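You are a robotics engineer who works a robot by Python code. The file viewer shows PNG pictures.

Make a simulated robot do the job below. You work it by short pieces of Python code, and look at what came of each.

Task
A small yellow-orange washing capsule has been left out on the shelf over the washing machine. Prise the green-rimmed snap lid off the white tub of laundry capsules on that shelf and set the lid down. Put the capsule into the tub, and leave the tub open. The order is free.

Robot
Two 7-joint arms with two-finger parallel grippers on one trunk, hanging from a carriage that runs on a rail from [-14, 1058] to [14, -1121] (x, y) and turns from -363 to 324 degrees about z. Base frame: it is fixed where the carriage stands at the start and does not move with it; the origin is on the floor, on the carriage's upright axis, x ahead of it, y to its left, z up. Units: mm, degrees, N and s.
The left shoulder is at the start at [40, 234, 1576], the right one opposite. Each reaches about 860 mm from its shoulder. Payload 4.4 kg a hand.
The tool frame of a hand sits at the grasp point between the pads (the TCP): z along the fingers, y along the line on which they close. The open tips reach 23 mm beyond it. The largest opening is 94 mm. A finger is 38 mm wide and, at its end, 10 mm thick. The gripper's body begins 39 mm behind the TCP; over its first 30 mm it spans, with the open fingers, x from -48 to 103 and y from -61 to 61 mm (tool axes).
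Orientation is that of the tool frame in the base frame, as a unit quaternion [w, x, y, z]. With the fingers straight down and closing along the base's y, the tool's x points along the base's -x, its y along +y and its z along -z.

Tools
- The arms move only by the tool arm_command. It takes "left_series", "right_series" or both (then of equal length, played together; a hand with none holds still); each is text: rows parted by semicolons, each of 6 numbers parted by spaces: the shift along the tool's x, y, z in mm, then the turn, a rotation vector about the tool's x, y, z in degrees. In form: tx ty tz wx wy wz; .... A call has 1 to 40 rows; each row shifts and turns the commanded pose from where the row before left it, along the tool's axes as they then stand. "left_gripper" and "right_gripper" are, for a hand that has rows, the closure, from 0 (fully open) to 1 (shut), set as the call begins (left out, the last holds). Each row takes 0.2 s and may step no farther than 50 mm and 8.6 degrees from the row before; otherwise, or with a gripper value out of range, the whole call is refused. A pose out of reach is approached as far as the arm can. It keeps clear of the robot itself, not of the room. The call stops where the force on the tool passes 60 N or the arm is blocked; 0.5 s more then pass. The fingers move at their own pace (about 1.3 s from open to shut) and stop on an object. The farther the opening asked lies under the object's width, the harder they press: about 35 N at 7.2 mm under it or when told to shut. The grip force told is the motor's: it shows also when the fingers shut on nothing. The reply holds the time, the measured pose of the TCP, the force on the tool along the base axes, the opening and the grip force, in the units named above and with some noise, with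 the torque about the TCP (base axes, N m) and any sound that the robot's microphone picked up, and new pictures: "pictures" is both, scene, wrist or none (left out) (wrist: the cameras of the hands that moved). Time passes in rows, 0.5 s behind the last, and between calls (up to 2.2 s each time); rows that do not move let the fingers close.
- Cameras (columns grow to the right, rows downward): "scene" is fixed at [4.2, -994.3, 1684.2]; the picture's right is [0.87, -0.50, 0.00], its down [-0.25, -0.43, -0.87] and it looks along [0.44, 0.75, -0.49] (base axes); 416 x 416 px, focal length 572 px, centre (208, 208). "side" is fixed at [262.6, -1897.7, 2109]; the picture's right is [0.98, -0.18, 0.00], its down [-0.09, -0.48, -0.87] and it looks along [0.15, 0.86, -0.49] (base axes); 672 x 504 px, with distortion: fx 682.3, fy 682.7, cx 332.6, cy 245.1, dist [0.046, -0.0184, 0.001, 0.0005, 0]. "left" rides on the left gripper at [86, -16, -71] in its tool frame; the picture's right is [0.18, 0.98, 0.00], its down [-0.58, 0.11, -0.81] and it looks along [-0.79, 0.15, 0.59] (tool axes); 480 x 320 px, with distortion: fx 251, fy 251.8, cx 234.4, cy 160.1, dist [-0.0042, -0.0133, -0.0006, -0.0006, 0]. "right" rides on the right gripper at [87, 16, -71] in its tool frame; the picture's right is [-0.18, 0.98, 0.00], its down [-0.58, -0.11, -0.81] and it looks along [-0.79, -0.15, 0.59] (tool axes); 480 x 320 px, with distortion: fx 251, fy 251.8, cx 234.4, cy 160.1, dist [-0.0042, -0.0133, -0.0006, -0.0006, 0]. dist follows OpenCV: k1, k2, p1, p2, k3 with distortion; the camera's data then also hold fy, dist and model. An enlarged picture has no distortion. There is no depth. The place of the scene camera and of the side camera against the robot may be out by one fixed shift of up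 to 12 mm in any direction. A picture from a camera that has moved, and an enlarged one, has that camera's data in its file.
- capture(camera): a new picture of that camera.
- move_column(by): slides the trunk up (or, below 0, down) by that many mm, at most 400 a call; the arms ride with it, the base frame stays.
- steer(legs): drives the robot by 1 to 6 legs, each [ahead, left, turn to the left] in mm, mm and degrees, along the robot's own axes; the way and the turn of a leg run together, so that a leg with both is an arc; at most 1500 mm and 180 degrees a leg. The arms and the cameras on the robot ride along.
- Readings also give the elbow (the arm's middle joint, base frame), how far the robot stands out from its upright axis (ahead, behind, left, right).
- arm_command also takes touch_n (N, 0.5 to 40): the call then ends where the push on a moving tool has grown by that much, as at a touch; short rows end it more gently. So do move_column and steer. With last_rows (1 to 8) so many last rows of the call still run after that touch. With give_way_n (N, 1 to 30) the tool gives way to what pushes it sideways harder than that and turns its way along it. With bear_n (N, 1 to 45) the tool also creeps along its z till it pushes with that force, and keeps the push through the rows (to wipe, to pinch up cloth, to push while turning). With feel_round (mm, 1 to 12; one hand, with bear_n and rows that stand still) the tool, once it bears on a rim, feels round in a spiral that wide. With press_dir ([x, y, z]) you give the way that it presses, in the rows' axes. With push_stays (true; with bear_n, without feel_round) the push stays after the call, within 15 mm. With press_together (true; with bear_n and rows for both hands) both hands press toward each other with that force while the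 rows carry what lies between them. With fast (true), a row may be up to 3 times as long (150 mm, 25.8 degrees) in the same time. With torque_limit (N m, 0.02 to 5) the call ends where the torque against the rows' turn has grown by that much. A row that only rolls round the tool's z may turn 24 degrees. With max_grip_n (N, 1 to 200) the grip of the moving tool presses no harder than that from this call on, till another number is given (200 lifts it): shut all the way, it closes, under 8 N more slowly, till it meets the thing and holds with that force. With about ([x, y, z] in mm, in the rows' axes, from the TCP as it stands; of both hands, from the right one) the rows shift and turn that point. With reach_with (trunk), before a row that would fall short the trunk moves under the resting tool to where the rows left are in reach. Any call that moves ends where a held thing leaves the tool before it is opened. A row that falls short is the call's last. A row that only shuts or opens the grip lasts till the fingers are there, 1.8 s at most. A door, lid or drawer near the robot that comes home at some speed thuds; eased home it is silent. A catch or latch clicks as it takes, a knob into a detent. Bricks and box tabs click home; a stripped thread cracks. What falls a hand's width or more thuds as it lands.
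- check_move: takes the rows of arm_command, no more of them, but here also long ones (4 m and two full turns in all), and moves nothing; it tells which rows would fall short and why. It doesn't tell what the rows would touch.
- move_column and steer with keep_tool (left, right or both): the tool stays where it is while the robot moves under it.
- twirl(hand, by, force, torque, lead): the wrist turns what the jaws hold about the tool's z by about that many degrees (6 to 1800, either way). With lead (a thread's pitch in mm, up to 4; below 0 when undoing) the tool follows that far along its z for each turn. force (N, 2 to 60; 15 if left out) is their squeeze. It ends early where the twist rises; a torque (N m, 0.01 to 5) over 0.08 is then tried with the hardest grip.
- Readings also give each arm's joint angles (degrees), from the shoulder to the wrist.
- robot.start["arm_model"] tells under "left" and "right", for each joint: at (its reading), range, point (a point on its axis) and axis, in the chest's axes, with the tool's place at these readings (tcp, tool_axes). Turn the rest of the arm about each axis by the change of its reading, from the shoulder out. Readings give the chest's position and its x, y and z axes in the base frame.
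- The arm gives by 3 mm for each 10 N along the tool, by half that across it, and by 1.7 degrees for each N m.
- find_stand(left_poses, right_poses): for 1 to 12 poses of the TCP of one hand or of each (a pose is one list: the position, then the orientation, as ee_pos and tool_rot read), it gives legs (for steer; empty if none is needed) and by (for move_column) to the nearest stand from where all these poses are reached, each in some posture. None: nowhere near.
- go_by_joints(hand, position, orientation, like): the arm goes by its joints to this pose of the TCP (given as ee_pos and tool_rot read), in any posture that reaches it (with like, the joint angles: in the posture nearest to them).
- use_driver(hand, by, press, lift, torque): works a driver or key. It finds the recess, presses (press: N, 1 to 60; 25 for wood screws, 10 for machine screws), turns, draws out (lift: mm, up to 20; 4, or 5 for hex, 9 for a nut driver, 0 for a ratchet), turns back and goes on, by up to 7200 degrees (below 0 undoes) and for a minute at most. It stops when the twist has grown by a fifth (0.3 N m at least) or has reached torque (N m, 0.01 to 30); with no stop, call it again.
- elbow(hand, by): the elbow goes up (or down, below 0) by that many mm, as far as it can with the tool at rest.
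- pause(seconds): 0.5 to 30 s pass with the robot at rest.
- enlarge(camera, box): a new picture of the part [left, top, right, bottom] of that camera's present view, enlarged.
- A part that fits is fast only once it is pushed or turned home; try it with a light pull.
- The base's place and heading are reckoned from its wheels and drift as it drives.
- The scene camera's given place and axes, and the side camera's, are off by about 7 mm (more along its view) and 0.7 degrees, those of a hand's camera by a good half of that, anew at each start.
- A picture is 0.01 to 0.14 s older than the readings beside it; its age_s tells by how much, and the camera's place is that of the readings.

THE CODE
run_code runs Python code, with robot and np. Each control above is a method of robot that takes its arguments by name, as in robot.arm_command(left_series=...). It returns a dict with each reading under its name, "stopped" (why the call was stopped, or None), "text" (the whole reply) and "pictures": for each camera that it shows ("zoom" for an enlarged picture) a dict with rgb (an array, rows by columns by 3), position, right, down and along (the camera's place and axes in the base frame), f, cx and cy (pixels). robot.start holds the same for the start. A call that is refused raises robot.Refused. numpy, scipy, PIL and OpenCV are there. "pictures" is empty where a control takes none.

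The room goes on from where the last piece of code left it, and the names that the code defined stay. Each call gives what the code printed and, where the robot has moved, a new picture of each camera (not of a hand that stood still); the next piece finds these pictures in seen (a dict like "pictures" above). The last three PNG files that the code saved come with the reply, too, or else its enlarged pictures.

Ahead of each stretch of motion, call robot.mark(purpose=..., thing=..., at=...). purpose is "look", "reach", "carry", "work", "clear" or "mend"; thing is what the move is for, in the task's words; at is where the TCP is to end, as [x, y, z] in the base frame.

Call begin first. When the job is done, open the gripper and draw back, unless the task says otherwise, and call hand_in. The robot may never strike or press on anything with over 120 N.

Request:
begin()

```text
The code runs in /workdir/runs/start0.
time_s: 0.0
left_ee_pos: [309.2, 28.2, 1269.6]
left_tool_rot: [0.0, 0.0, 1.0, -0.001]
left_contact_force: [0.8, 0.8, 0.0]
left_moment: [0.02, 0.0, 0.02]
left_finger_gap: 94.0
left_finger_force: 0.0
left_joint angles: [52.0, 22.1, -80.3, 127.4, 57.9, -105.7, 97.7]
left_elbow: [325.0, 344.8, 1359.5]
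right_ee_pos: [360.2, -268.2, 1219.1]
right_tool_rot: [0.0, 0.0, 1.0, 0.0]
right_contact_force: [-0.7, -0.5, -0.2]
right_moment: [0.0, 0.02, 0.03]
right_finger_gap: 93.9
right_finger_force: 0.0
right_joint angles: [22.3, 53.0, -44.6, 126.1, 53.0, -97.4, 55.0]
right_elbow: [155.7, -520.6, 1357.5]
trunk travel left (down, up): [-713.0, 57.0]
robot x, y, heading: [-3.7, -0.8, -0.1]
stands out: [414.0, 94.0, 415.0, 601.0]
chest position: [-0.4, -0.3, 1575.3]
chest axes: [[1.0, 0.0, 0.0], [0.0, 1.0, 0.0], [0.0, 0.0, 1.0]]
at 0 s; pictures: scene, right, left, side
```

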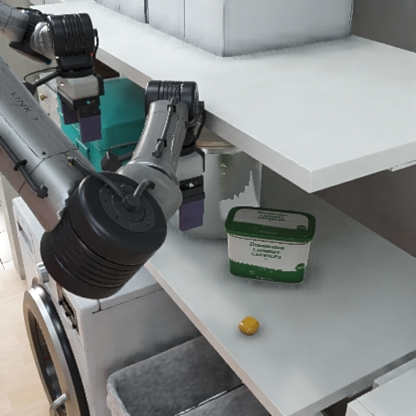

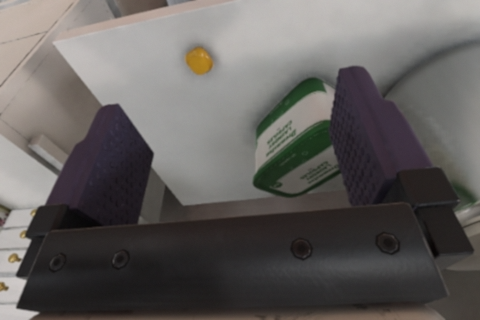

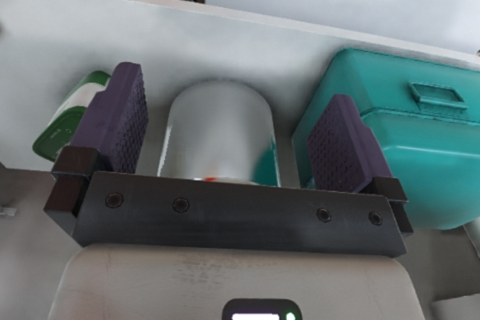

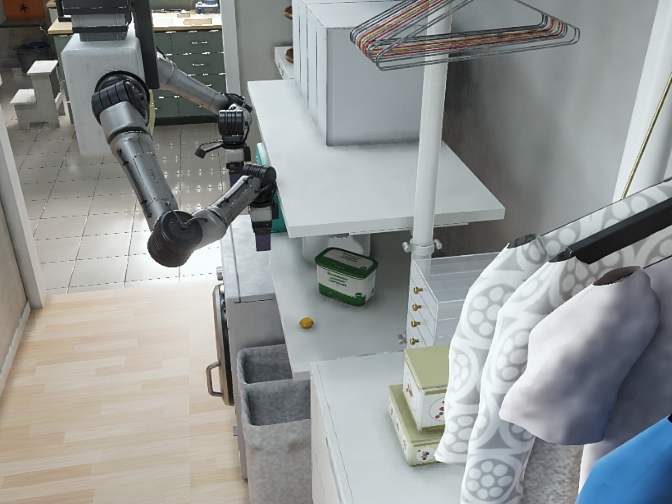

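```python
from PIL import Image
import cv2, json
print(robot.start.keys())
print(robot.start["arm_model"])
S=robot.start["pictures"]
for k,v in S.items():
    print(k,{a:(b if a!='rgb' else b.shape) for a,b in v.items()})
z1=robot.enlarge(camera="scene",box=[215,190,325,300])
z2=robot.enlarge(camera="side",box=[290,225,402,337])
z3=robot.enlarge(camera="right",box=[230,60,380,210])
print(z1['text'])
print({a:(b if a!='rgb' else b.shape) for a,b in z1['pictures']['zoom'].items()})
```

```text
dict_keys(['stopped', 'text', 'time_s', 'left_ee_pos', 'left_tool_rot', 'left_contact_force', 'left_moment', 'left_finger_gap', 'left_finger_force', 'left_joint angles', 'left_elbow', 'right_ee_pos', 'right_tool_rot', 'right_contact_force', 'right_moment', 'right_finger_gap', 'right_finger_force', 'right_joint angles', 'right_elbow', 'trunk travel left (down, up)', 'robot x, y, heading', 'stands out', 'chest position', 'chest axes', 'pictures', 'arm_model'])
{'left': {'at': [51.98, 22.13, -80.3, 127.44, 57.92, -105.7, 97.7], 'range': [[-66.0, 170.0], [-23.0, 147.0], [-147.0, 147.0], [2.0, 144.0], [-164.0, 164.0], [-115.0, 115.0], [-172.0, 172.0]], 'point': [[40.0, 161.4, 0.0], [40.0, 234.3, 0.0], [122.0, 276.7, -64.1], [325.7, 346.9, -216.7], [337.9, 239.5, -204.5], [309.4, 28.3, -144.6], [309.4, 28.3, -199.6]], 'axis': [[0.0, -1.0, 0.0], [0.616, 0.0, 0.7878], [-0.7297, -0.3767, 0.5706], [-0.5572, -0.1561, -0.8156], [0.1289, 0.954, -0.2707], [-0.991, 0.1339, 0.0002], [0.0002, 0.0, 1.0]], 'slides': [False, False, False, False, False, False, False], 'tcp': [309.4, 28.3, -306.6], 'tool_axes': [[-1.0, -0.0001, 0.0002], [-0.0001, 1.0, 0.0], [-0.0002, 0.0, -1.0]]}, 'right': {'at': [22.32, 52.97, -44.6, 126.14, 53.05, -97.39, 55.01], 'range': [[-66.0, 170.0], [-23.0, 147.0], [-147.0, 147.0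], [2.0, 144.0], [-164.0, 164.0], [-115.0, 115.0], [-172.0, 172.0]], 'point': [[40.0, -161.4, 0.0], [40.0, -234.4, 0.0], [65.7, -324.0, -62.6], [152.9, -520.1, -216.4], [234.0, -447.8, -221.7], [359.9, -268.0, -193.3], [359.9, -268.1, -248.3]], 'axis': [[0.0, -1.0, 0.0], [-0.9251, 0.0, -0.3798], [0.2287, -0.7983, -0.5571], [0.4337, -0.4288, 0.7925], [0.5689, 0.8123, 0.1282], [0.8191, -0.5737, -0.0001], [-0.0003, -0.0003, -1.0]], 'slides': [False, False, False, False, False, False, False], 'tcp': [359.9, -268.1, -355.3], 'tool_axes': [[-1.0, 0.0002, 0.0003], [0.0002, 1.0, -0.0003], [-0.0003, -0.0003, -1.0]]}}
scene {'position': array([   4.2, -994.3, 1684.2]), 'right': array([ 0.8653, -0.5013,  0.    ]), 'down': array([-0.2472, -0.4268, -0.8699]), 'along': array([ 0.4361,  0.7527, -0.4932]), 'f': 571.5, 'cx': 208.0, 'cy': 208.0, 'age_s': 0.019, 'rgb': (416, 416, 3)}
right {'position': array([ 273.4, -251.5, 1290.4]), 'right': array([ 1.839e-01,  9.830e-01, -4.000e-04]), 'down': array([ 0.5815, -0.1085,  0.8062]), 'along': array([ 0.7924, -0.1486, -0.5916]), 'f': 251.0, 'cx': 234.4, 'cy': 160.1, 'fy': 251.8, 'dist': array([-0.0042, -0.0133, -0.0006, -0.0006,  0.    ]), 'model': 'radial', 'age_s': 0.022, 'rgb': (320, 480, 3)}
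left {'position': array([ 222.3,   12.3, 1339.5]), 'right': array([-0.185 ,  0.9827,  0.0016]), 'down': array([0.5812, 0.1081, 0.8066]), 'along': array([ 0.7925,  0.1502, -0.5911]), 'f': 251.0, 'cx': 234.4, 'cy': 160.1, 'fy': 251.8, 'dist': array([-0.0042, -0.0133, -0.0006, -0.0006,  0.    ]), 'model': 'radial', 'age_s': 0.019, 'rgb': (320, 480, 3)}
side {'position': array([  262.6, -1897.7,  2109. ]), 'right': array([ 0.9843, -0.1763,  0.    ]), 'down': array([-0.0865, -0.4829, -0.8714]), 'along': array([ 0.1536,  0.8578, -0.4906]), 'f': 682.3, 'cx': 332.6, 'cy': 245.1, 'fy': 682.7, 'dist': array([ 0.046 , -0.0184,  0.001 ,  0.0005,  0.    ]), 'model': 'radial', 'age_s': 0.034, 'rgb': (504, 672, 3)}
3.78 times; it has an f, cx and cy of its own
{'position': array([   4.2, -994.3, 1684.2]), 'right': array([ 0.8653, -0.5013,  0.    ]), 'down': array([-0.2472, -0.4268, -0.8699]), 'along': array([ 0.4361,  0.7527, -0.4932]), 'f': 2161.2, 'cx': -26.5, 'cy': 68.1, 'age_s': 0.019, 'rgb': (416, 416, 3)}
at 0 s; pictures: 002_zoom.png, 003_zoom.png, 004_zoom.png
```

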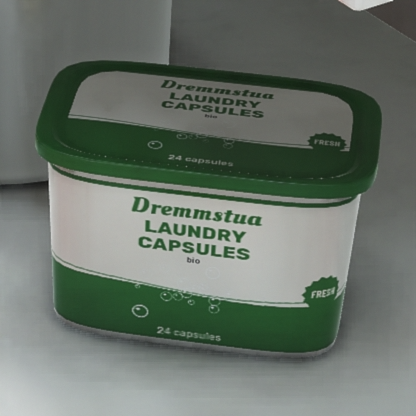

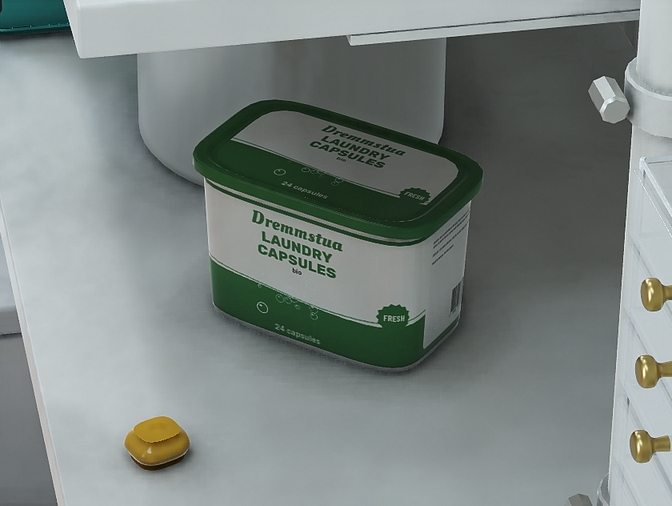

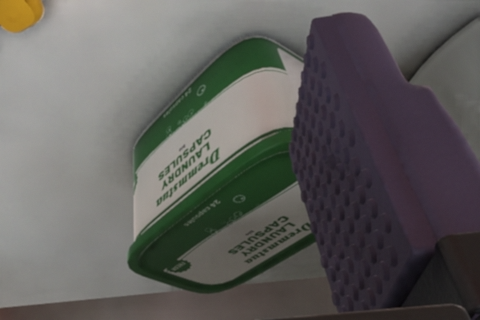

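```python
from scipy.spatial.transform import Rotation as Rot
np.set_printoptions(precision=1,suppress=True,linewidth=150)
def ray(c,u,v):
    fx=c['f'];fy=c.get('fy',fx)
    if c.get('dist') is not None:
        K=np.array([[fx,0,c['cx']],[0,fy,c['cy']],[0,0,1.]])
        x,y=cv2.undistortPoints(np.array([[[u,v]]],float),K,np.array(c['dist']))[0,0]
    else: x,y=(u-c['cx'])/fx,(v-c['cy'])/fy
    d=np.array(c['along'])+x*np.array(c['right'])+y*np.array(c['down'])
    return np.array(c['position'],float),d/np.linalg.norm(d)
def proj(c,P):
    P=np.atleast_2d(np.array(P,float))-c['position']
    X=np.stack([P@c['right'],P@c['down'],P@c['along']],1)
    fx=c['f'];fy=c.get('fy',fx)
    K=np.array([[fx,0,c['cx']],[0,fy,c['cy']],[0,0,1.]])
    d=np.array(c['dist']) if c.get('dist') is not None else np.zeros(5)
    return cv2.projectPoints(X,np.zeros(3),np.zeros(3),K,d)[0][:,0]
def tri(*obs):
    A=np.zeros((3,3));b=np.zeros(3);R=[]
    for c,u,v in obs:
        o,d=ray(c,u,v);M=np.eye(3)-np.outer(d,d);A+=M;b+=M@o;R.append((o,M))
    P=np.linalg.solve(A,b)
    return P,[round(float(np.linalg.norm(M@(P-o))),1) for o,M in R]
def onz(c,u,v,z):
    o,d=ray(c,u,v);return o+d*(z-o[2])/d[2]
Z1,Z2,Z3=[z['pictures']['zoom'] for z in (z1,z2,z3)]
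print('capsule',tri((S['scene'],248.5,325),(Z2,157,441),(S['right'],199.5,60.5)))
print('fresh lid',tri((Z1,327,143),(Z2,415,197),(Z3,180,267)))
print('bubble lid',tri((Z1,155,145),(Z2,280,172),(Z3,240,200)))
print('bubble side',tri((Z1,140,311),(Z2,263,308),(Z3,201,90)))
print('fresh side',tri((Z1,323,294),(Z2,394,317)))
print('bio side',tri((Z1,193,260),(Z2,298,271),(Z3,183,141)))
print('upper shelf corner top',tri((S['scene'],311,171),(S['side'],288,226)))
print('upper shelf corner bot',tri((S['scene'],310,192),(S['side'],290,237)))
print('lower shelf corner',tri((S['side'],292,373),(S['right'],54,41)))
def save(c,name,scale=2):
    Image.fromarray(c['rgb']).resize((c['rgb'].shape[1]*scale,c['rgb'].shape[0]*scale),Image.LANCZOS).save(name)
save(S['scene'],'a.png');save(S['side'],'b.png');save(S['right'],'c.png')
```

```text
capsule (array([ 466.8, -336. ,  975.3]), [8.0, 2.6, 6.6])
fresh lid (array([ 650.3, -246.6, 1079.3]), [8.2, 2.0, 6.3])
bubble lid (array([ 569.5, -203.6, 1080.4]), [8.0, 1.2, 6.9])
bubble side (array([ 554.8, -217.5,  986.7]), [8.3, 2.1, 7.0])
fresh side (array([ 630.3, -281.2, 1014.7]), [4.1, 4.1])
bio side (array([ 574.5, -234. , 1021.6]), [9.9, 1.0, 10.4])
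upper shelf corner top (array([ 403.6, -541.8, 1395.3]), [2.1, 2.1])
upper shelf corner bot (array([ 407.6, -539. , 1365.4]), [2.2, 2.2])
lower shelf corner (array([ 402.5, -527.1,  958.1]), [0.8, 0.8])
at 0 s; pictures: a.png, b.png, c.png
```

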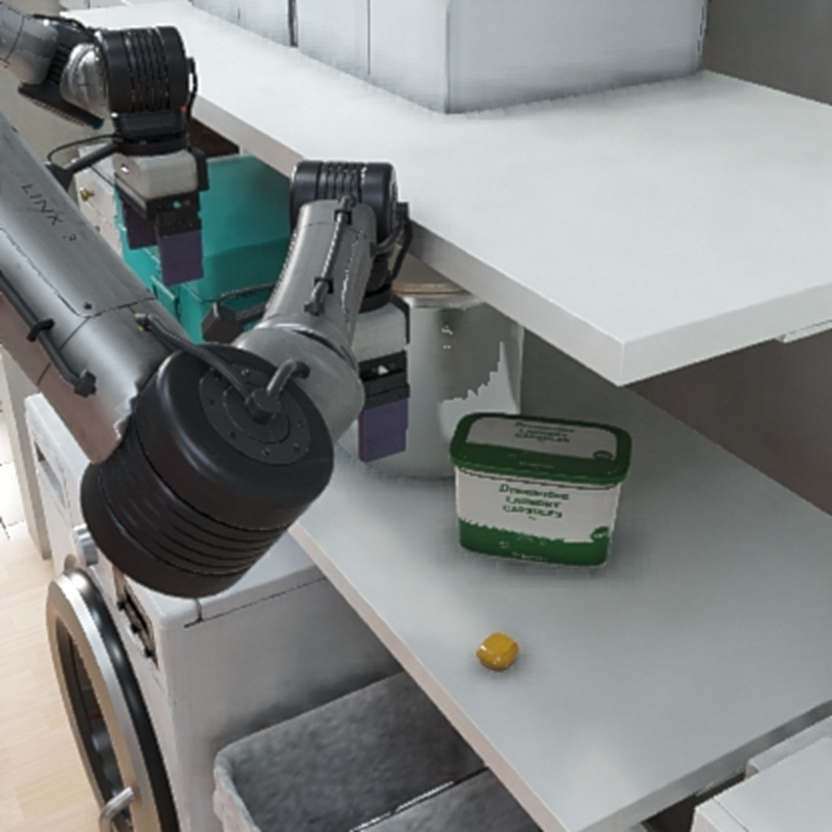

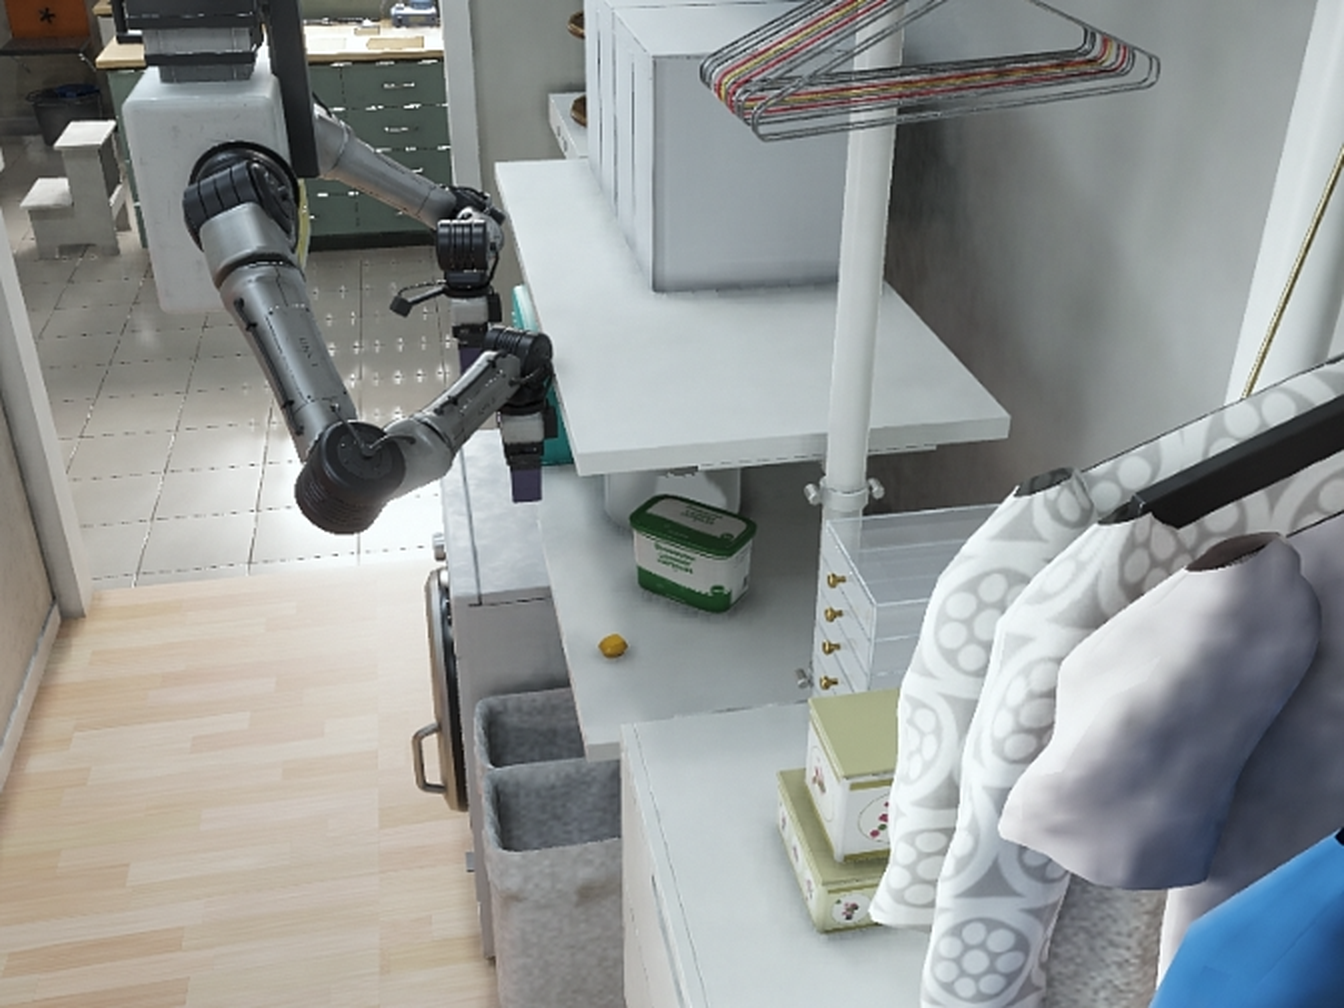

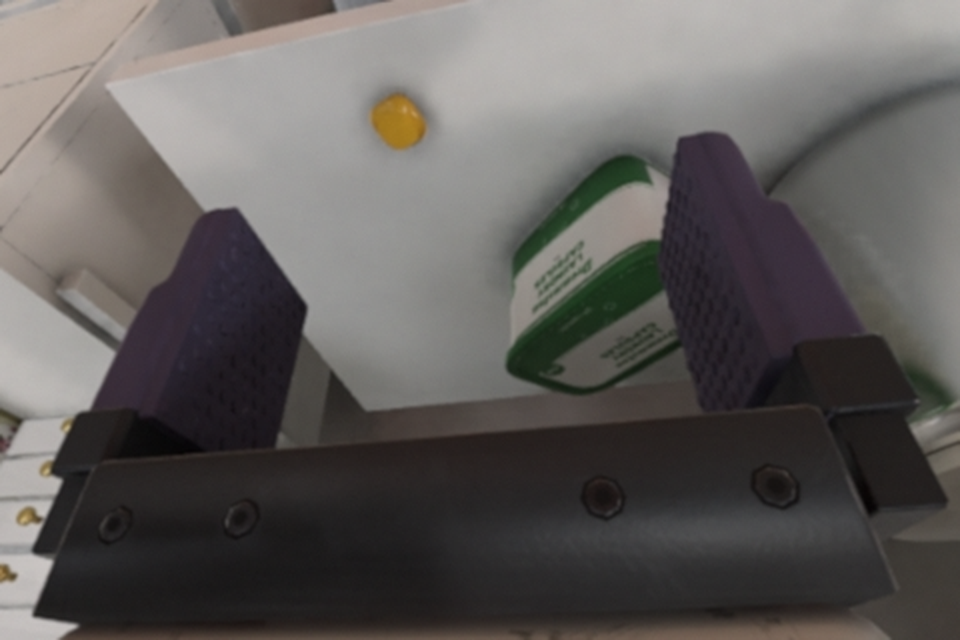

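```python
z4=robot.enlarge(camera="left",box=[10,60,160,170])
z5=robot.enlarge(camera="scene",box=[215,195,275,255])
z6=robot.enlarge(camera="scene",box=[265,200,325,260])
Z4,Z5,Z6=[z['pictures']['zoom'] for z in (z4,z5,z6)]
save(Z4,'a.png');save(Z5,'b.png');save(Z6,'c.png')
```

```text
at 0 s; pictures: a.png, b.png, c.png
```

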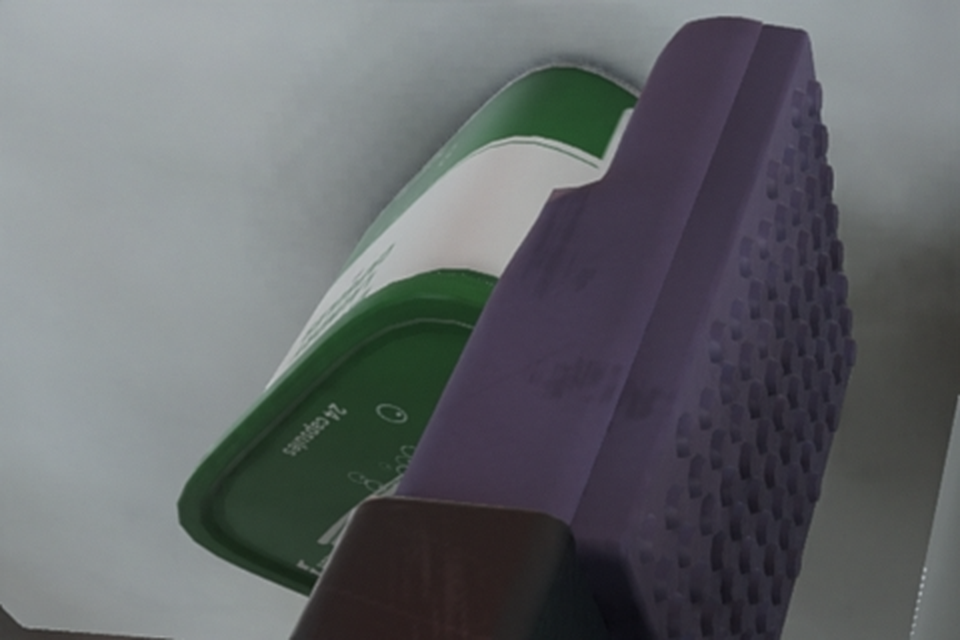

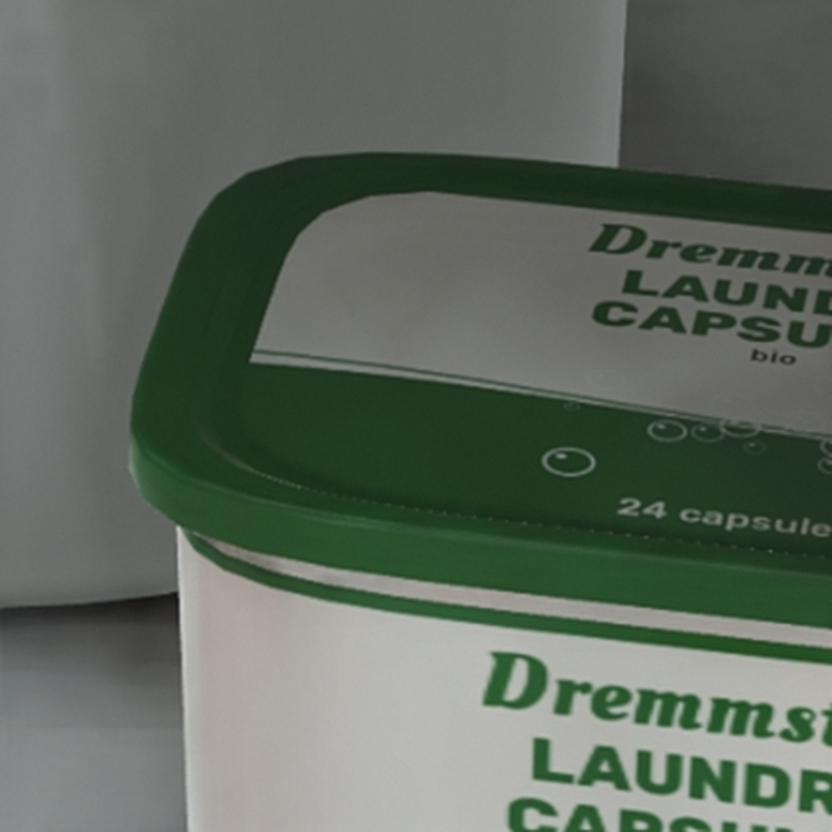

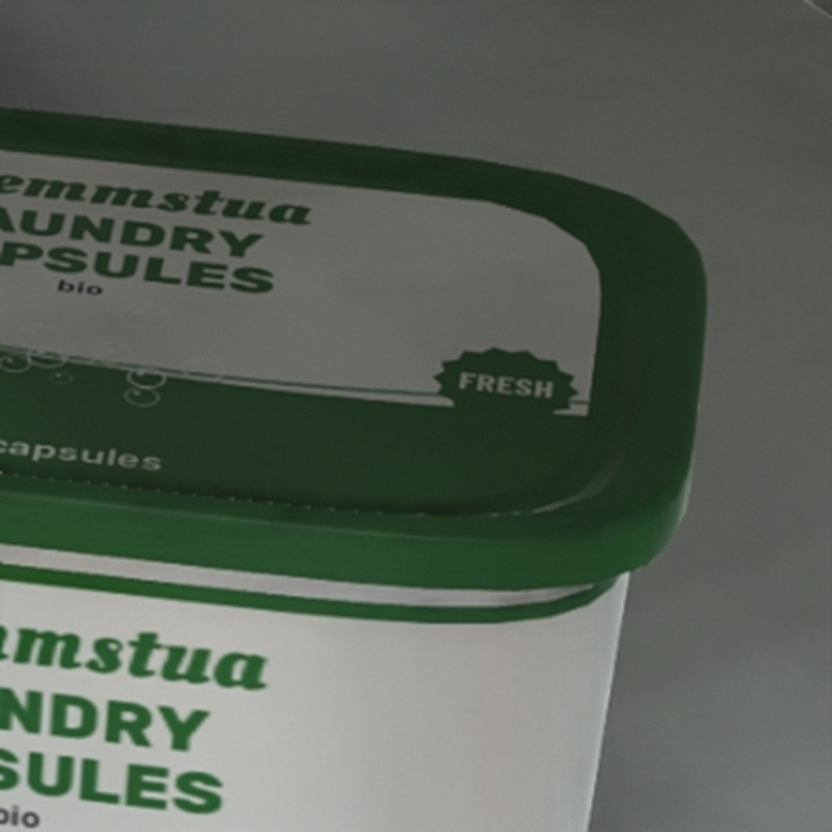

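```python
def ortho(c,z,x0,x1,y0,y1,s=3):
    # image: up=+x, left=+y
    xs=np.arange(x1,x0,-1/s);ys=np.arange(y1,y0,-1/s)
    X,Y=np.meshgrid(xs,ys,indexing='ij')
    uv=proj(c,np.stack([X.ravel(),Y.ravel(),np.full(X.size,z)],1)).reshape(*X.shape,2).astype(np.float32)
    im=cv2.remap(c['rgb'],uv[...,0],uv[...,1],cv2.INTER_LINEAR)
    st=20 if s>=2 else 50
    for x in range(int(np.ceil(x0/st)*st),int(x1),st):
        r=int((x1-x)*s);cv2.line(im,(0,r),(8,r),(255,255,0),1);cv2.putText(im,str(x),(10,r+4),0,0.35,(255,255,0),1)
        for y in range(int(np.ceil(y0/st)*st),int(y1),st):
            cv2.circle(im,(int((y1-y)*s),r),1,(255,0,0),-1)
    for y in range(int(np.ceil(y0/st)*st),int(y1),st):
        r=int((y1-y)*s);cv2.putText(im,str(y),(r-15,12),0,0.35,(255,255,0),1)
    return im
ims=[ortho(c,1081,510,730,-320,-100,2.5) for c in (Z1,Z2,Z3,Z4)]
Image.fromarray(np.vstack([np.hstack(ims[:2]),np.hstack(ims[2:])])).save('a.png')
ims=[ortho(S[c],962,350,900,-600,200,0.9) for c in ('scene','side','right','left')]
Image.fromarray(np.vstack([np.hstack(ims[:2]),np.hstack(ims[2:])])).save('b.png')
print(tri((Z3,240,200),(Z4,391/2,413/2)))
```

```text
(array([ 577.7, -201.9, 1058.9]), [5.7, 5.7])
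at 0 s; pictures: a.png, b.png
```

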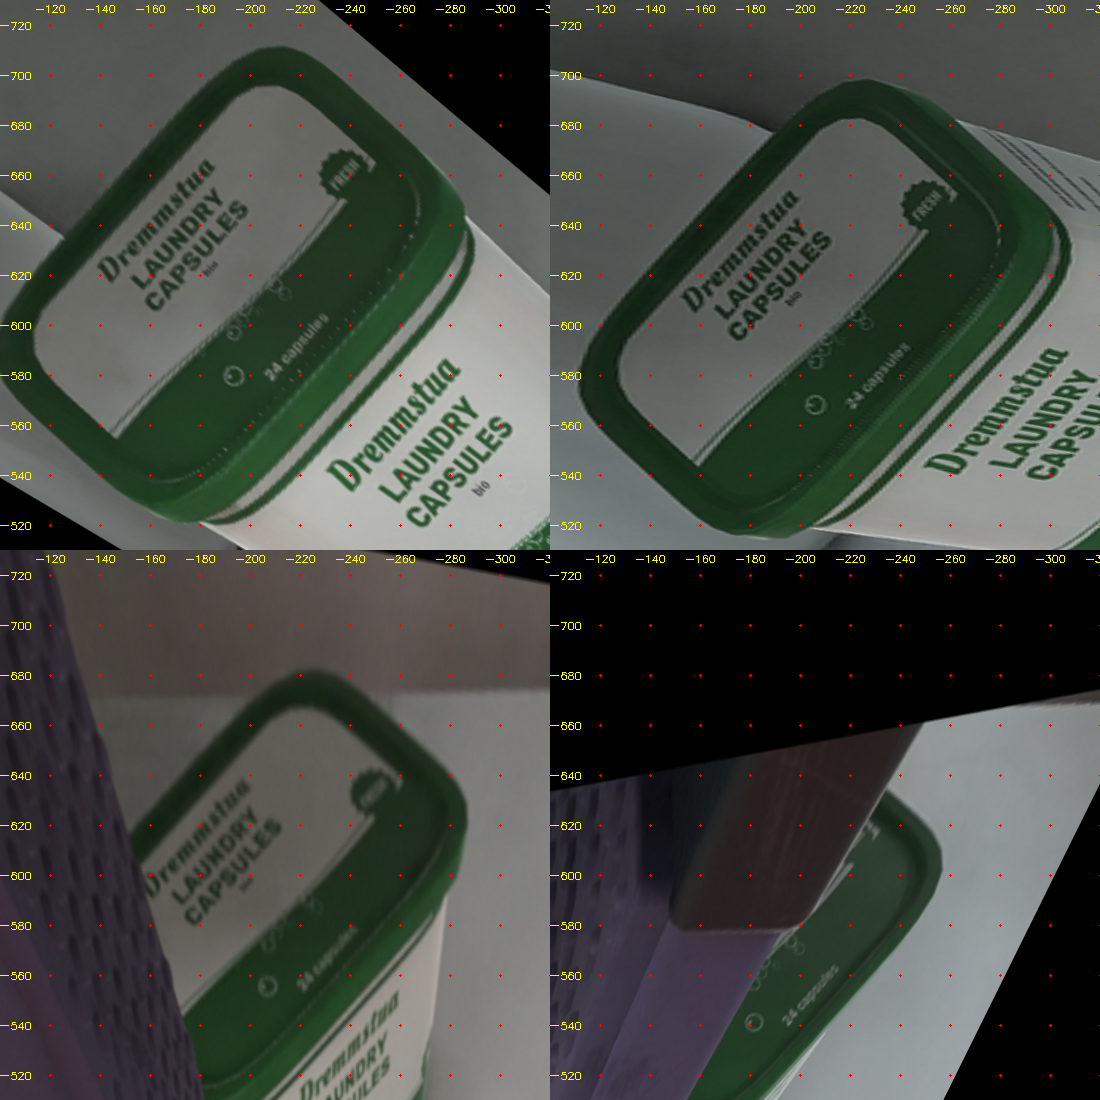

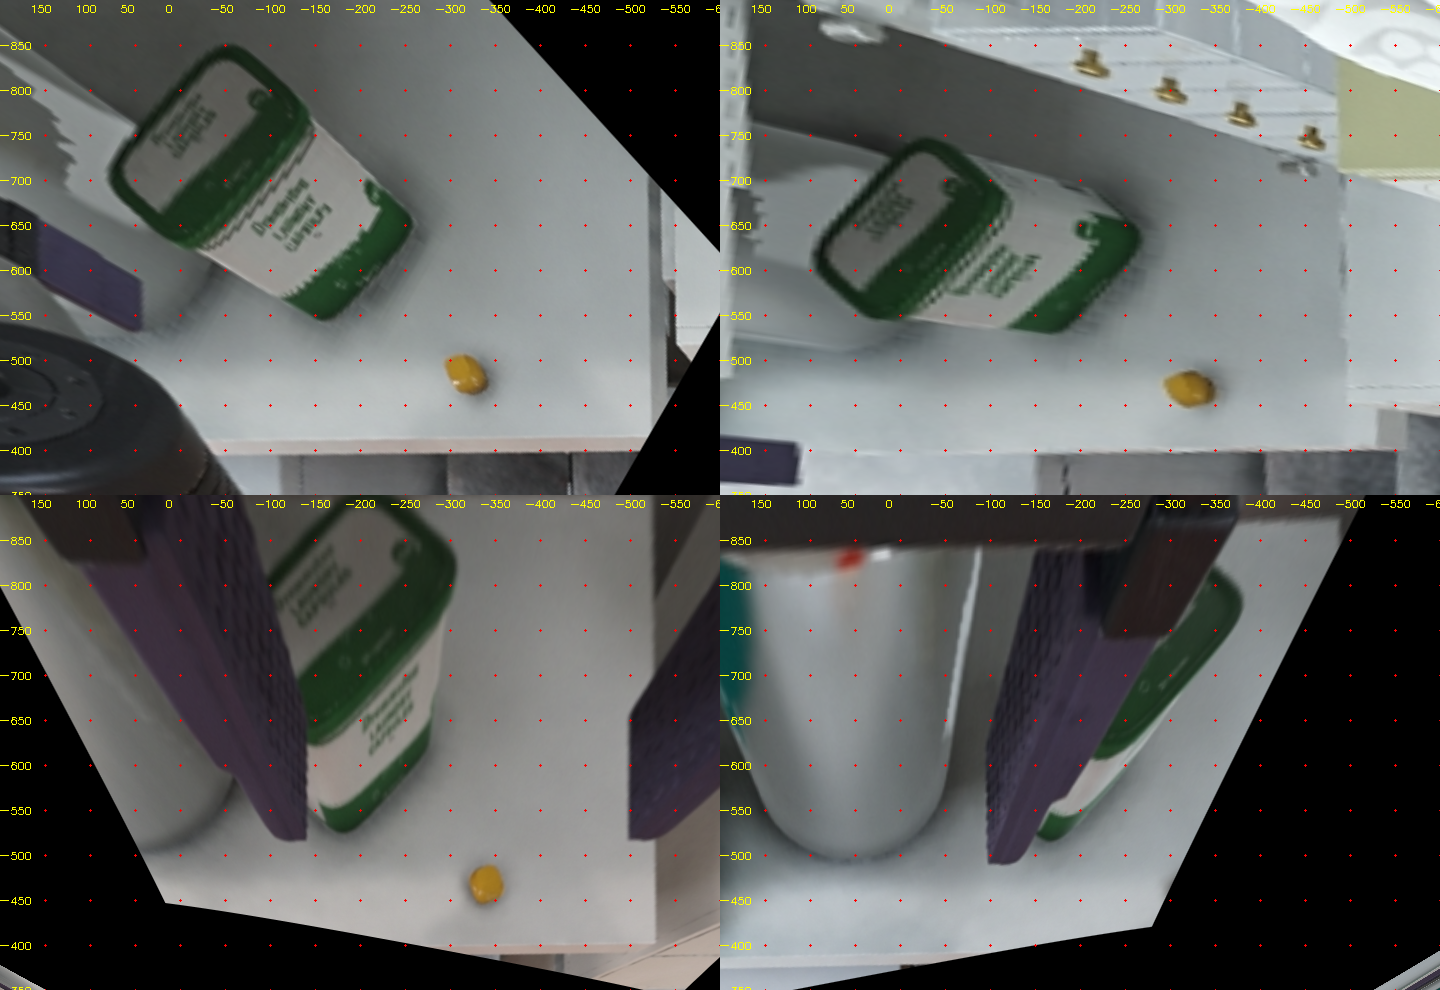

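```python
Z7=robot.enlarge(camera="scene",box=[150,165,230,245])['pictures']['zoom']
Z8=robot.enlarge(camera="scene",box=[10,10,150,150])['pictures']['zoom']
Z9=robot.enlarge(camera="side",box=[140,95,330,265])['pictures']['zoom']
save(Z7,'a.png');save(Z8,'b.png');save(Z9,'c.png')
```

```text
at 0 s; pictures: a.png, b.png, c.png
```

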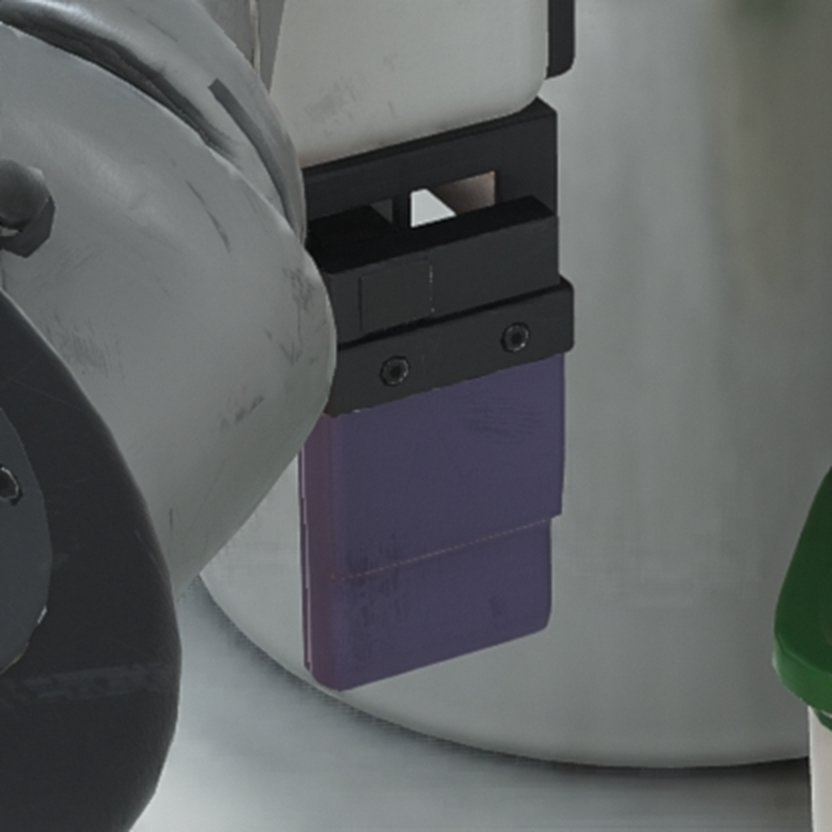

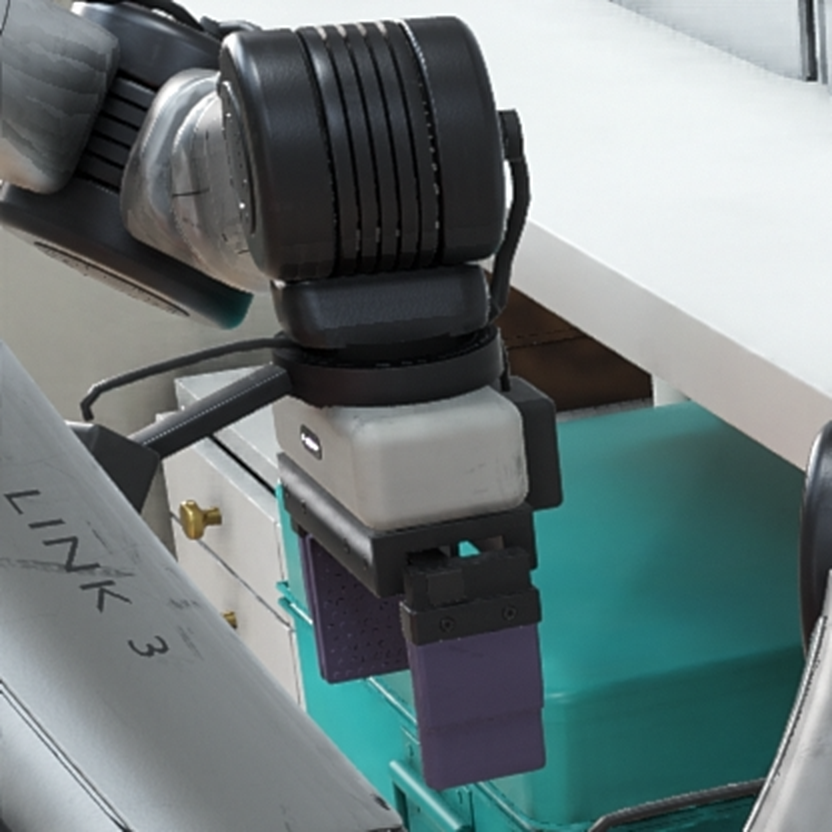

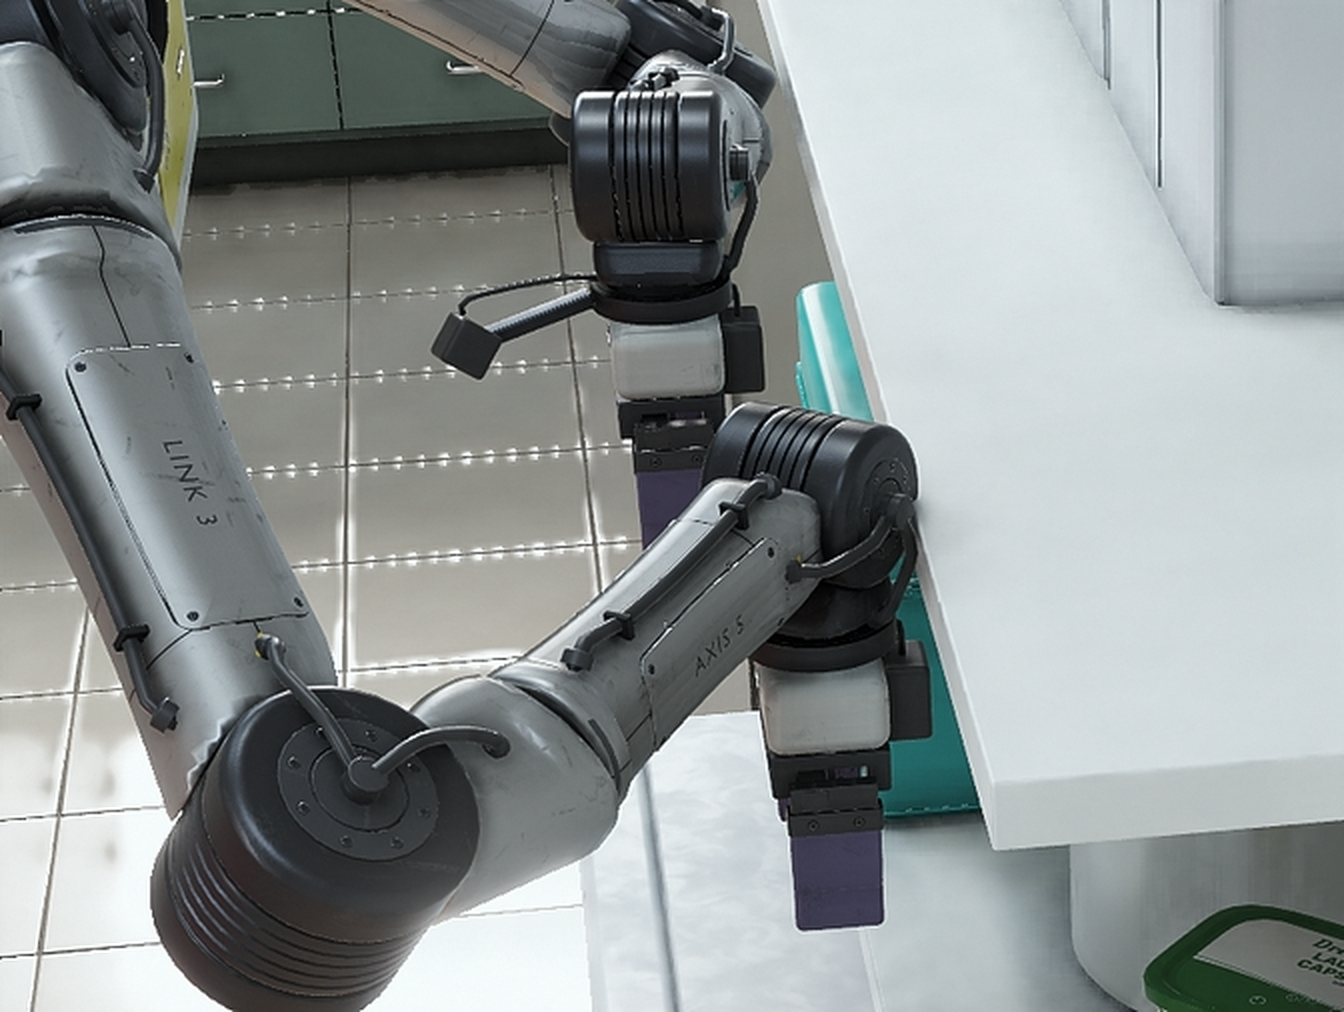

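```python
from scipy.optimize import least_squares
def q2R(q): return Rot.from_quat([q[1],q[2],q[3],q[0]]).as_matrix()
def R2q(R):
    q=Rot.from_matrix(R).as_quat();return [q[3],q[0],q[1],q[2]]
def pose(r,h): return np.array(r[h+'_ee_pos'],float),q2R(r[h+'_tool_rot'])
CAMS=['scene','side','right','left']
CORR={k:np.zeros(6) for k in CAMS}
def fix(c,name,corr=None):
    d=(corr or CORR)[name]
    R=np.stack([c['right'],c['down'],c['along']],1)
    R2=R@Rot.from_rotvec(np.radians(d[3:])).as_matrix()
    o=dict(c);o['position']=np.array(c['position'])+R@d[:3];o['right'],o['down'],o['along']=R2.T
    return o
st=robot.start
PR0,PL0=pose(st,'right'),pose(st,'left')
W={ # static points
'caps':[('scene',S['scene'],248.5,325.3,.7),('side',Z2,157,441,3),('right',S['right'],199.3,60.5,.7)],
'freshlid':[('scene',Z6,505/2,385/2,2),('side',Z2,415,197,1.5),('right',Z3,180,267,1.5)],
'bublid':[('scene',Z5,568/2,461/2,1),('side',Z2,280,172,1),('right',Z3,240,200,1),('left',Z4,391/2,413/2,1)],
'bubside':[('scene',Z1,140,311,1),('side',Z2,263,308,1),('right',Z3,201,90,1)],
'freshside':[('scene',Z1,323,294,1.5),('side',Z2,394,317,1.5)],
'bio':[('scene',Z1,193,260,1),('side',Z2,298,271,1)],
'uptop':[('scene',S['scene'],311,171,1),('side',Z9,994/2,783/2,2)],
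'upbot':[('scene',S['scene'],309.5,192.5,1),('side',Z9,996/2,848/2,2)],
'lowc':[('side',S['side'],292.5,372.5,1),('right',S['right'],53.5,42,1)],
}
# tool points: name, sign vector, pose, cam
T=[('scr',(1,-1,1),PR0,'scene',Z7,395/2,370/2,2),('scr',(-1,-1,1),PR0,'scene',Z7,515/2,338/2,2),
('scr',(1,-1,1),PL0,'scene',Z8,447/2,624/2,1.5),('scr',(-1,-1,1),PL0,'scene',Z8,510/2,612/2,1.5),
('scr',(1,-1,1),PR0,'side',Z9,813/2,826/2,1),('scr',(-1,-1,1),PR0,'side',Z9,857/2,824/2,1),
('scr',(1,-1,1),PL0,'side',Z9,656/2,463/2,1),('scr',(-1,-1,1),PL0,'side',Z9,696/2,460/2,1),
('tip',(1,-1,1),PR0,'scene',Z7,440/2,662/2,4),('tip',(1,-1,1),PL0,'scene',Z8,488/2,780/2,2),('tip',(1,-1,1),PR0,'side',Z9,841/2,928/2,1.5),
('r1',(1,-1,1),PR0,'right',S['right'],57,262,1.5),('r2',(1,-1,1),PR0,'right',S['right'],120.3,259,1.5),('r2',(1,1,1),PR0,'right',S['right'],301,248.5,1.5),('r1',(1,1,1),PR0,'right',S['right'],387.5,243,1.5),
('r1',(1,-1,1),PL0,'left',S['left'],114,200,1.5),('r2',(1,-1,1),PL0,'left',S['left'],181,205,1.5),('r2',(1,1,1),PL0,'left',S['left'],324,215,1.5),('r1',(1,1,1),PL0,'left',S['left'],375,218,1.5)]
for h,P in (('right',PR0),('left',PL0)):
    print(h,[proj(S[h],P[0]+P[1]@np.array(p))[0] for p in [(19,-47,23),(-19,-47,23),(19,47,23),(-19,47,23)]])
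    print(P[1].T@(S[h]['position']-P[0]))
save(S['left'],'a.png')
```

```text
right [array([128.8,  97.3]), array([161.8, 147.3]), array([335.2,  64.7]), array([325.8, 127. ])]
[ 86.8  16.7 -71.3]
left [array([130. ,  66.4]), array([140.2, 128.8]), array([338.3,  98.9]), array([305.4, 148.8])]
[ 86.9 -16.  -69.9]
at 0 s; pictures: a.png
```

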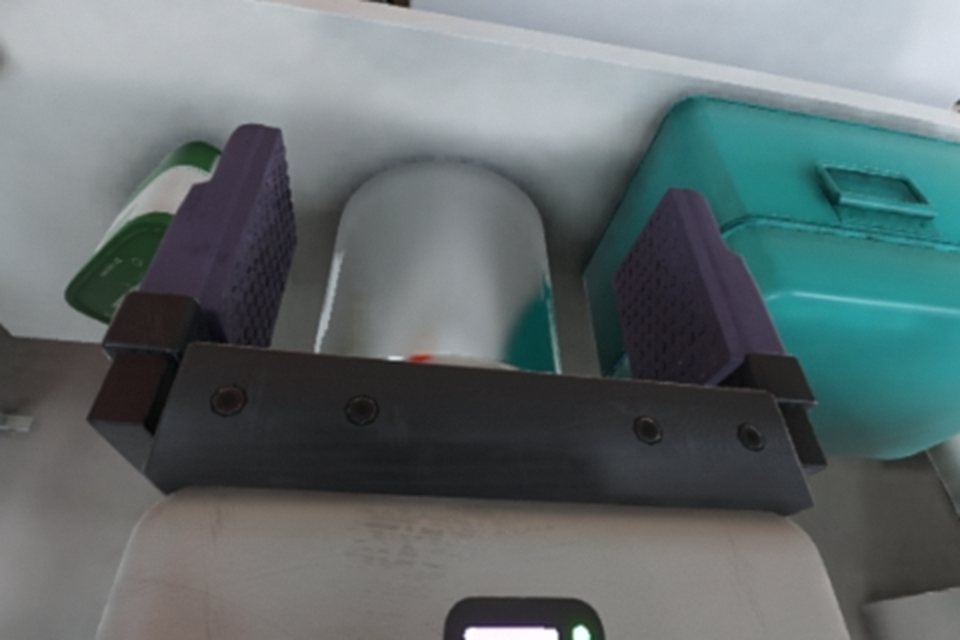

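```python
T+=[('pad',(1,-1,1),PR0,'right',S['right'],118,104,2),('pad',(-1,-1,1),PR0,'right',S['right'],153.5,152,2),('pad',(1,1,1),PR0,'right',S['right'],340.5,68.5,2),('pad',(-1,1,1),PR0,'right',S['right'],329,130,3),
('pad',(1,-1,1),PL0,'left',S['left'],139.5,64,2),('pad',(-1,-1,1),PL0,'left',S['left'],148.5,120,3),('pad',(1,1,1),PL0,'left',S['left'],334,94,2),('pad',(-1,1,1),PL0,'left',S['left'],306.5,139,3)]
TP0={'scr':([10,-65,-25],[10,10,10]),'tip':([0,-56,23],[.3,1,.7]),'r1':([25,40,-48],[10,10,10]),'r2':([25,22,-48],[10,10,10]),'pad':([18,47,23],[1,.7,1])}
def run_ba(W,T,extra=None,verbose=True):
    wn=list(W);tn=list(TP0)
    x0=np.concatenate([np.concatenate([CORR[k] for k in CAMS])]+[tri(*[(fix(o[1],o[0]),o[2],o[3]) for o in W[n]])[0] for n in wn]+[np.array(TP0[n][0],float) for n in tn])
    def un(x):
        c={k:x[6*i:6*i+6] for i,k in enumerate(CAMS)}
        w={n:x[24+3*i:27+3*i] for i,n in enumerate(wn)};o=24+3*len(wn)
        t={n:x[o+3*i:o+3*i+3] for i,n in enumerate(tn)}
        return c,w,t
    def res(x):
        c,w,t=un(x);r=[]
        for k in CAMS:
            s=np.array([8,8,12,.5,.5,.5]) if k in('scene','side') else np.array([3,3,5,.3,.3,.3])
            r+=list(c[k]/s)
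        for n in wn:
            for k,cam,u,v,s in W[n]:
                cc=fix(cam,k,c);s=np.hypot(s,cam['f']*0.0015 if k in('left','right') else 0)
                r+=list((proj(cc,w[n])[0]-[u,v])/s)
        for n,sg,P,k,cam,u,v,s in T:
            X=P[0]+P[1]@(t[n]*sg);s=np.hypot(s,0.5*cam['f']/np.linalg.norm(X-cam['position']))
            r+=list((proj(fix(cam,k,c),X)[0]-[u,v])/s)
        for n in tn: r+=list((t[n]-TP0[n][0])/TP0[n][1])
        if extra: r+=list(extra(c,w,t))
        return np.array(r)
    s=least_squares(res,x0,loss='soft_l1',f_scale=2)
    c,w,t=un(s.x);cov=np.linalg.inv(s.jac.T@s.jac);cs,ws,ts=un(np.sqrt(np.diag(cov)))
    if verbose:
        print('cost',s.cost,len(s.fun),len(x0),'max',abs(s.fun).max())
        for k in c: print(k,np.round(c[k],2).tolist(),cs[k])
        for k in w: print(k,w[k],ws[k])
        for k in t: print(k,t[k])
    return c,w,t
c_,w_,t_=run_ba(W,T,lambda c,w,t:[(w['freshlid'][2]-w['bublid'][2])/.3])
CORR.update(c_)
```

```text
cost 216.00434194063948 140 66 max 72.0832048189067
scene [-29.87, -6.05, -1.05, -0.66, 0.83, 0.01] [7.9 4.6 4.8 0.2 0.4 0.2]
side [17.95, -10.65, 29.23, -0.25, -0.73, 0.7] [ 8.1  6.8 13.2  0.2  0.3  0.3]
right [0.08, -1.35, 0.97, -0.15, 0.83, 0.31] [0.9 1.2 2.2 0.3 0.4 0.2]
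left [-1.38, 6.18, -14.84, -0.72, 0.01, -0.14] [0.7 1.4 2.6 0.3 0.2 0.2]
caps [ 459.8 -329.6  974.9] [2.4 2.1 3.7]
freshlid [ 641.  -242.4 1080.2] [2.9 2.  2.8]
bublid [ 561.3 -198.  1080.3] [2.4 1.8 2.8]
bubside [ 546.6 -212.8  986.9] [2.8 2.  3.6]
freshside [ 620.8 -274.2 1010. ] [3.3 3.  3.8]
bio [ 567.3 -229.4 1023.4] [2.8 2.5 3.4]
uptop [ 411.3 -504.3 1377.2] [2.4 6.6 3.4]
upbot [ 410.4 -506.6 1349.2] [2.3 6.5 3.5]
lowc [ 403.5 -515.3  963.6] [2.7 3.8 4.2]
scr [ 10.   33.2 -35.6]
tip [-0.1 16.1 24.4]
r1 [ 28.5  39.7 -52.7]
r2 [ 28.8  21.6 -52.8]
pad [18.5 49.1 21.4]
at 0 s; pictures: none, as the robot has not moved
```

```python
TP0['scr']=([10,65,-25],[10,10,10]);TP0['tip']=([0,56,23],[.3,1,.7])
CORR.update({k:np.zeros(6) for k in CAMS})
c_,w_,t_=run_ba(W,T,lambda c,w,t:[(w['freshlid'][2]-w['bublid'][2])/.3])
CORR.update(c_)
ims=[ortho(fix(c,k),w_['bublid'][2]+1,510,730,-320,-100,2.5) for c,k in zip((Z1,Z2,Z3,Z4),CAMS)]
Image.fromarray(np.vstack([np.hstack(ims[:2]),np.hstack(ims[2:])])).save('a.png')
```

```text
cost 11.87321489123368 140 66 max 1.5993346864582807
scene [-4.64, 12.42, -3.87, -0.36, 0.12, 0.03] [4.2 3.5 3.8 0.2 0.2 0.2]
side [6.04, 6.81, -7.05, -0.13, -0.11, -0.1] [5.8 5.7 8.7 0.2 0.2 0.2]
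right [1.3, -3.0, 7.8, 0.23, 0.03, 0.14] [0.7 1.  1.5 0.2 0.2 0.2]
left [-1.51, 4.39, -8.0, -0.33, -0.04, 0.01] [0.7 1.1 1.7 0.2 0.2 0.2]
caps [ 468.8 -337.   957.2] [1.6 1.5 2.3]
freshlid [ 652.2 -247.7 1065.2] [1.9 1.5 1.7]
bublid [ 571.6 -203.3 1065.2] [1.5 1.2 1.6]
bubside [ 557.7 -216.6  969.3] [1.8 1.6 2.2]
freshside [ 633.2 -278.1  992.6] [2.4 2.8 2.8]
bio [ 578.  -234.5 1007.3] [1.9 2.3 2.3]
uptop [ 409.6 -532.9 1374.2] [2.2 4.1 2.7]
upbot [ 409.3 -534.4 1346.1] [2.1 4.1 2.8]
lowc [ 408.3 -530.1  946.3] [2.1 2.7 3. ]
scr [  9.9  62.6 -33.2]
tip [ 0. 56. 23.]
r1 [ 26.2  38.4 -47.6]
r2 [ 26.2  21.1 -47.6]
pad [17.8 47.3 22.9]
at 0 s; pictures: a.png
```

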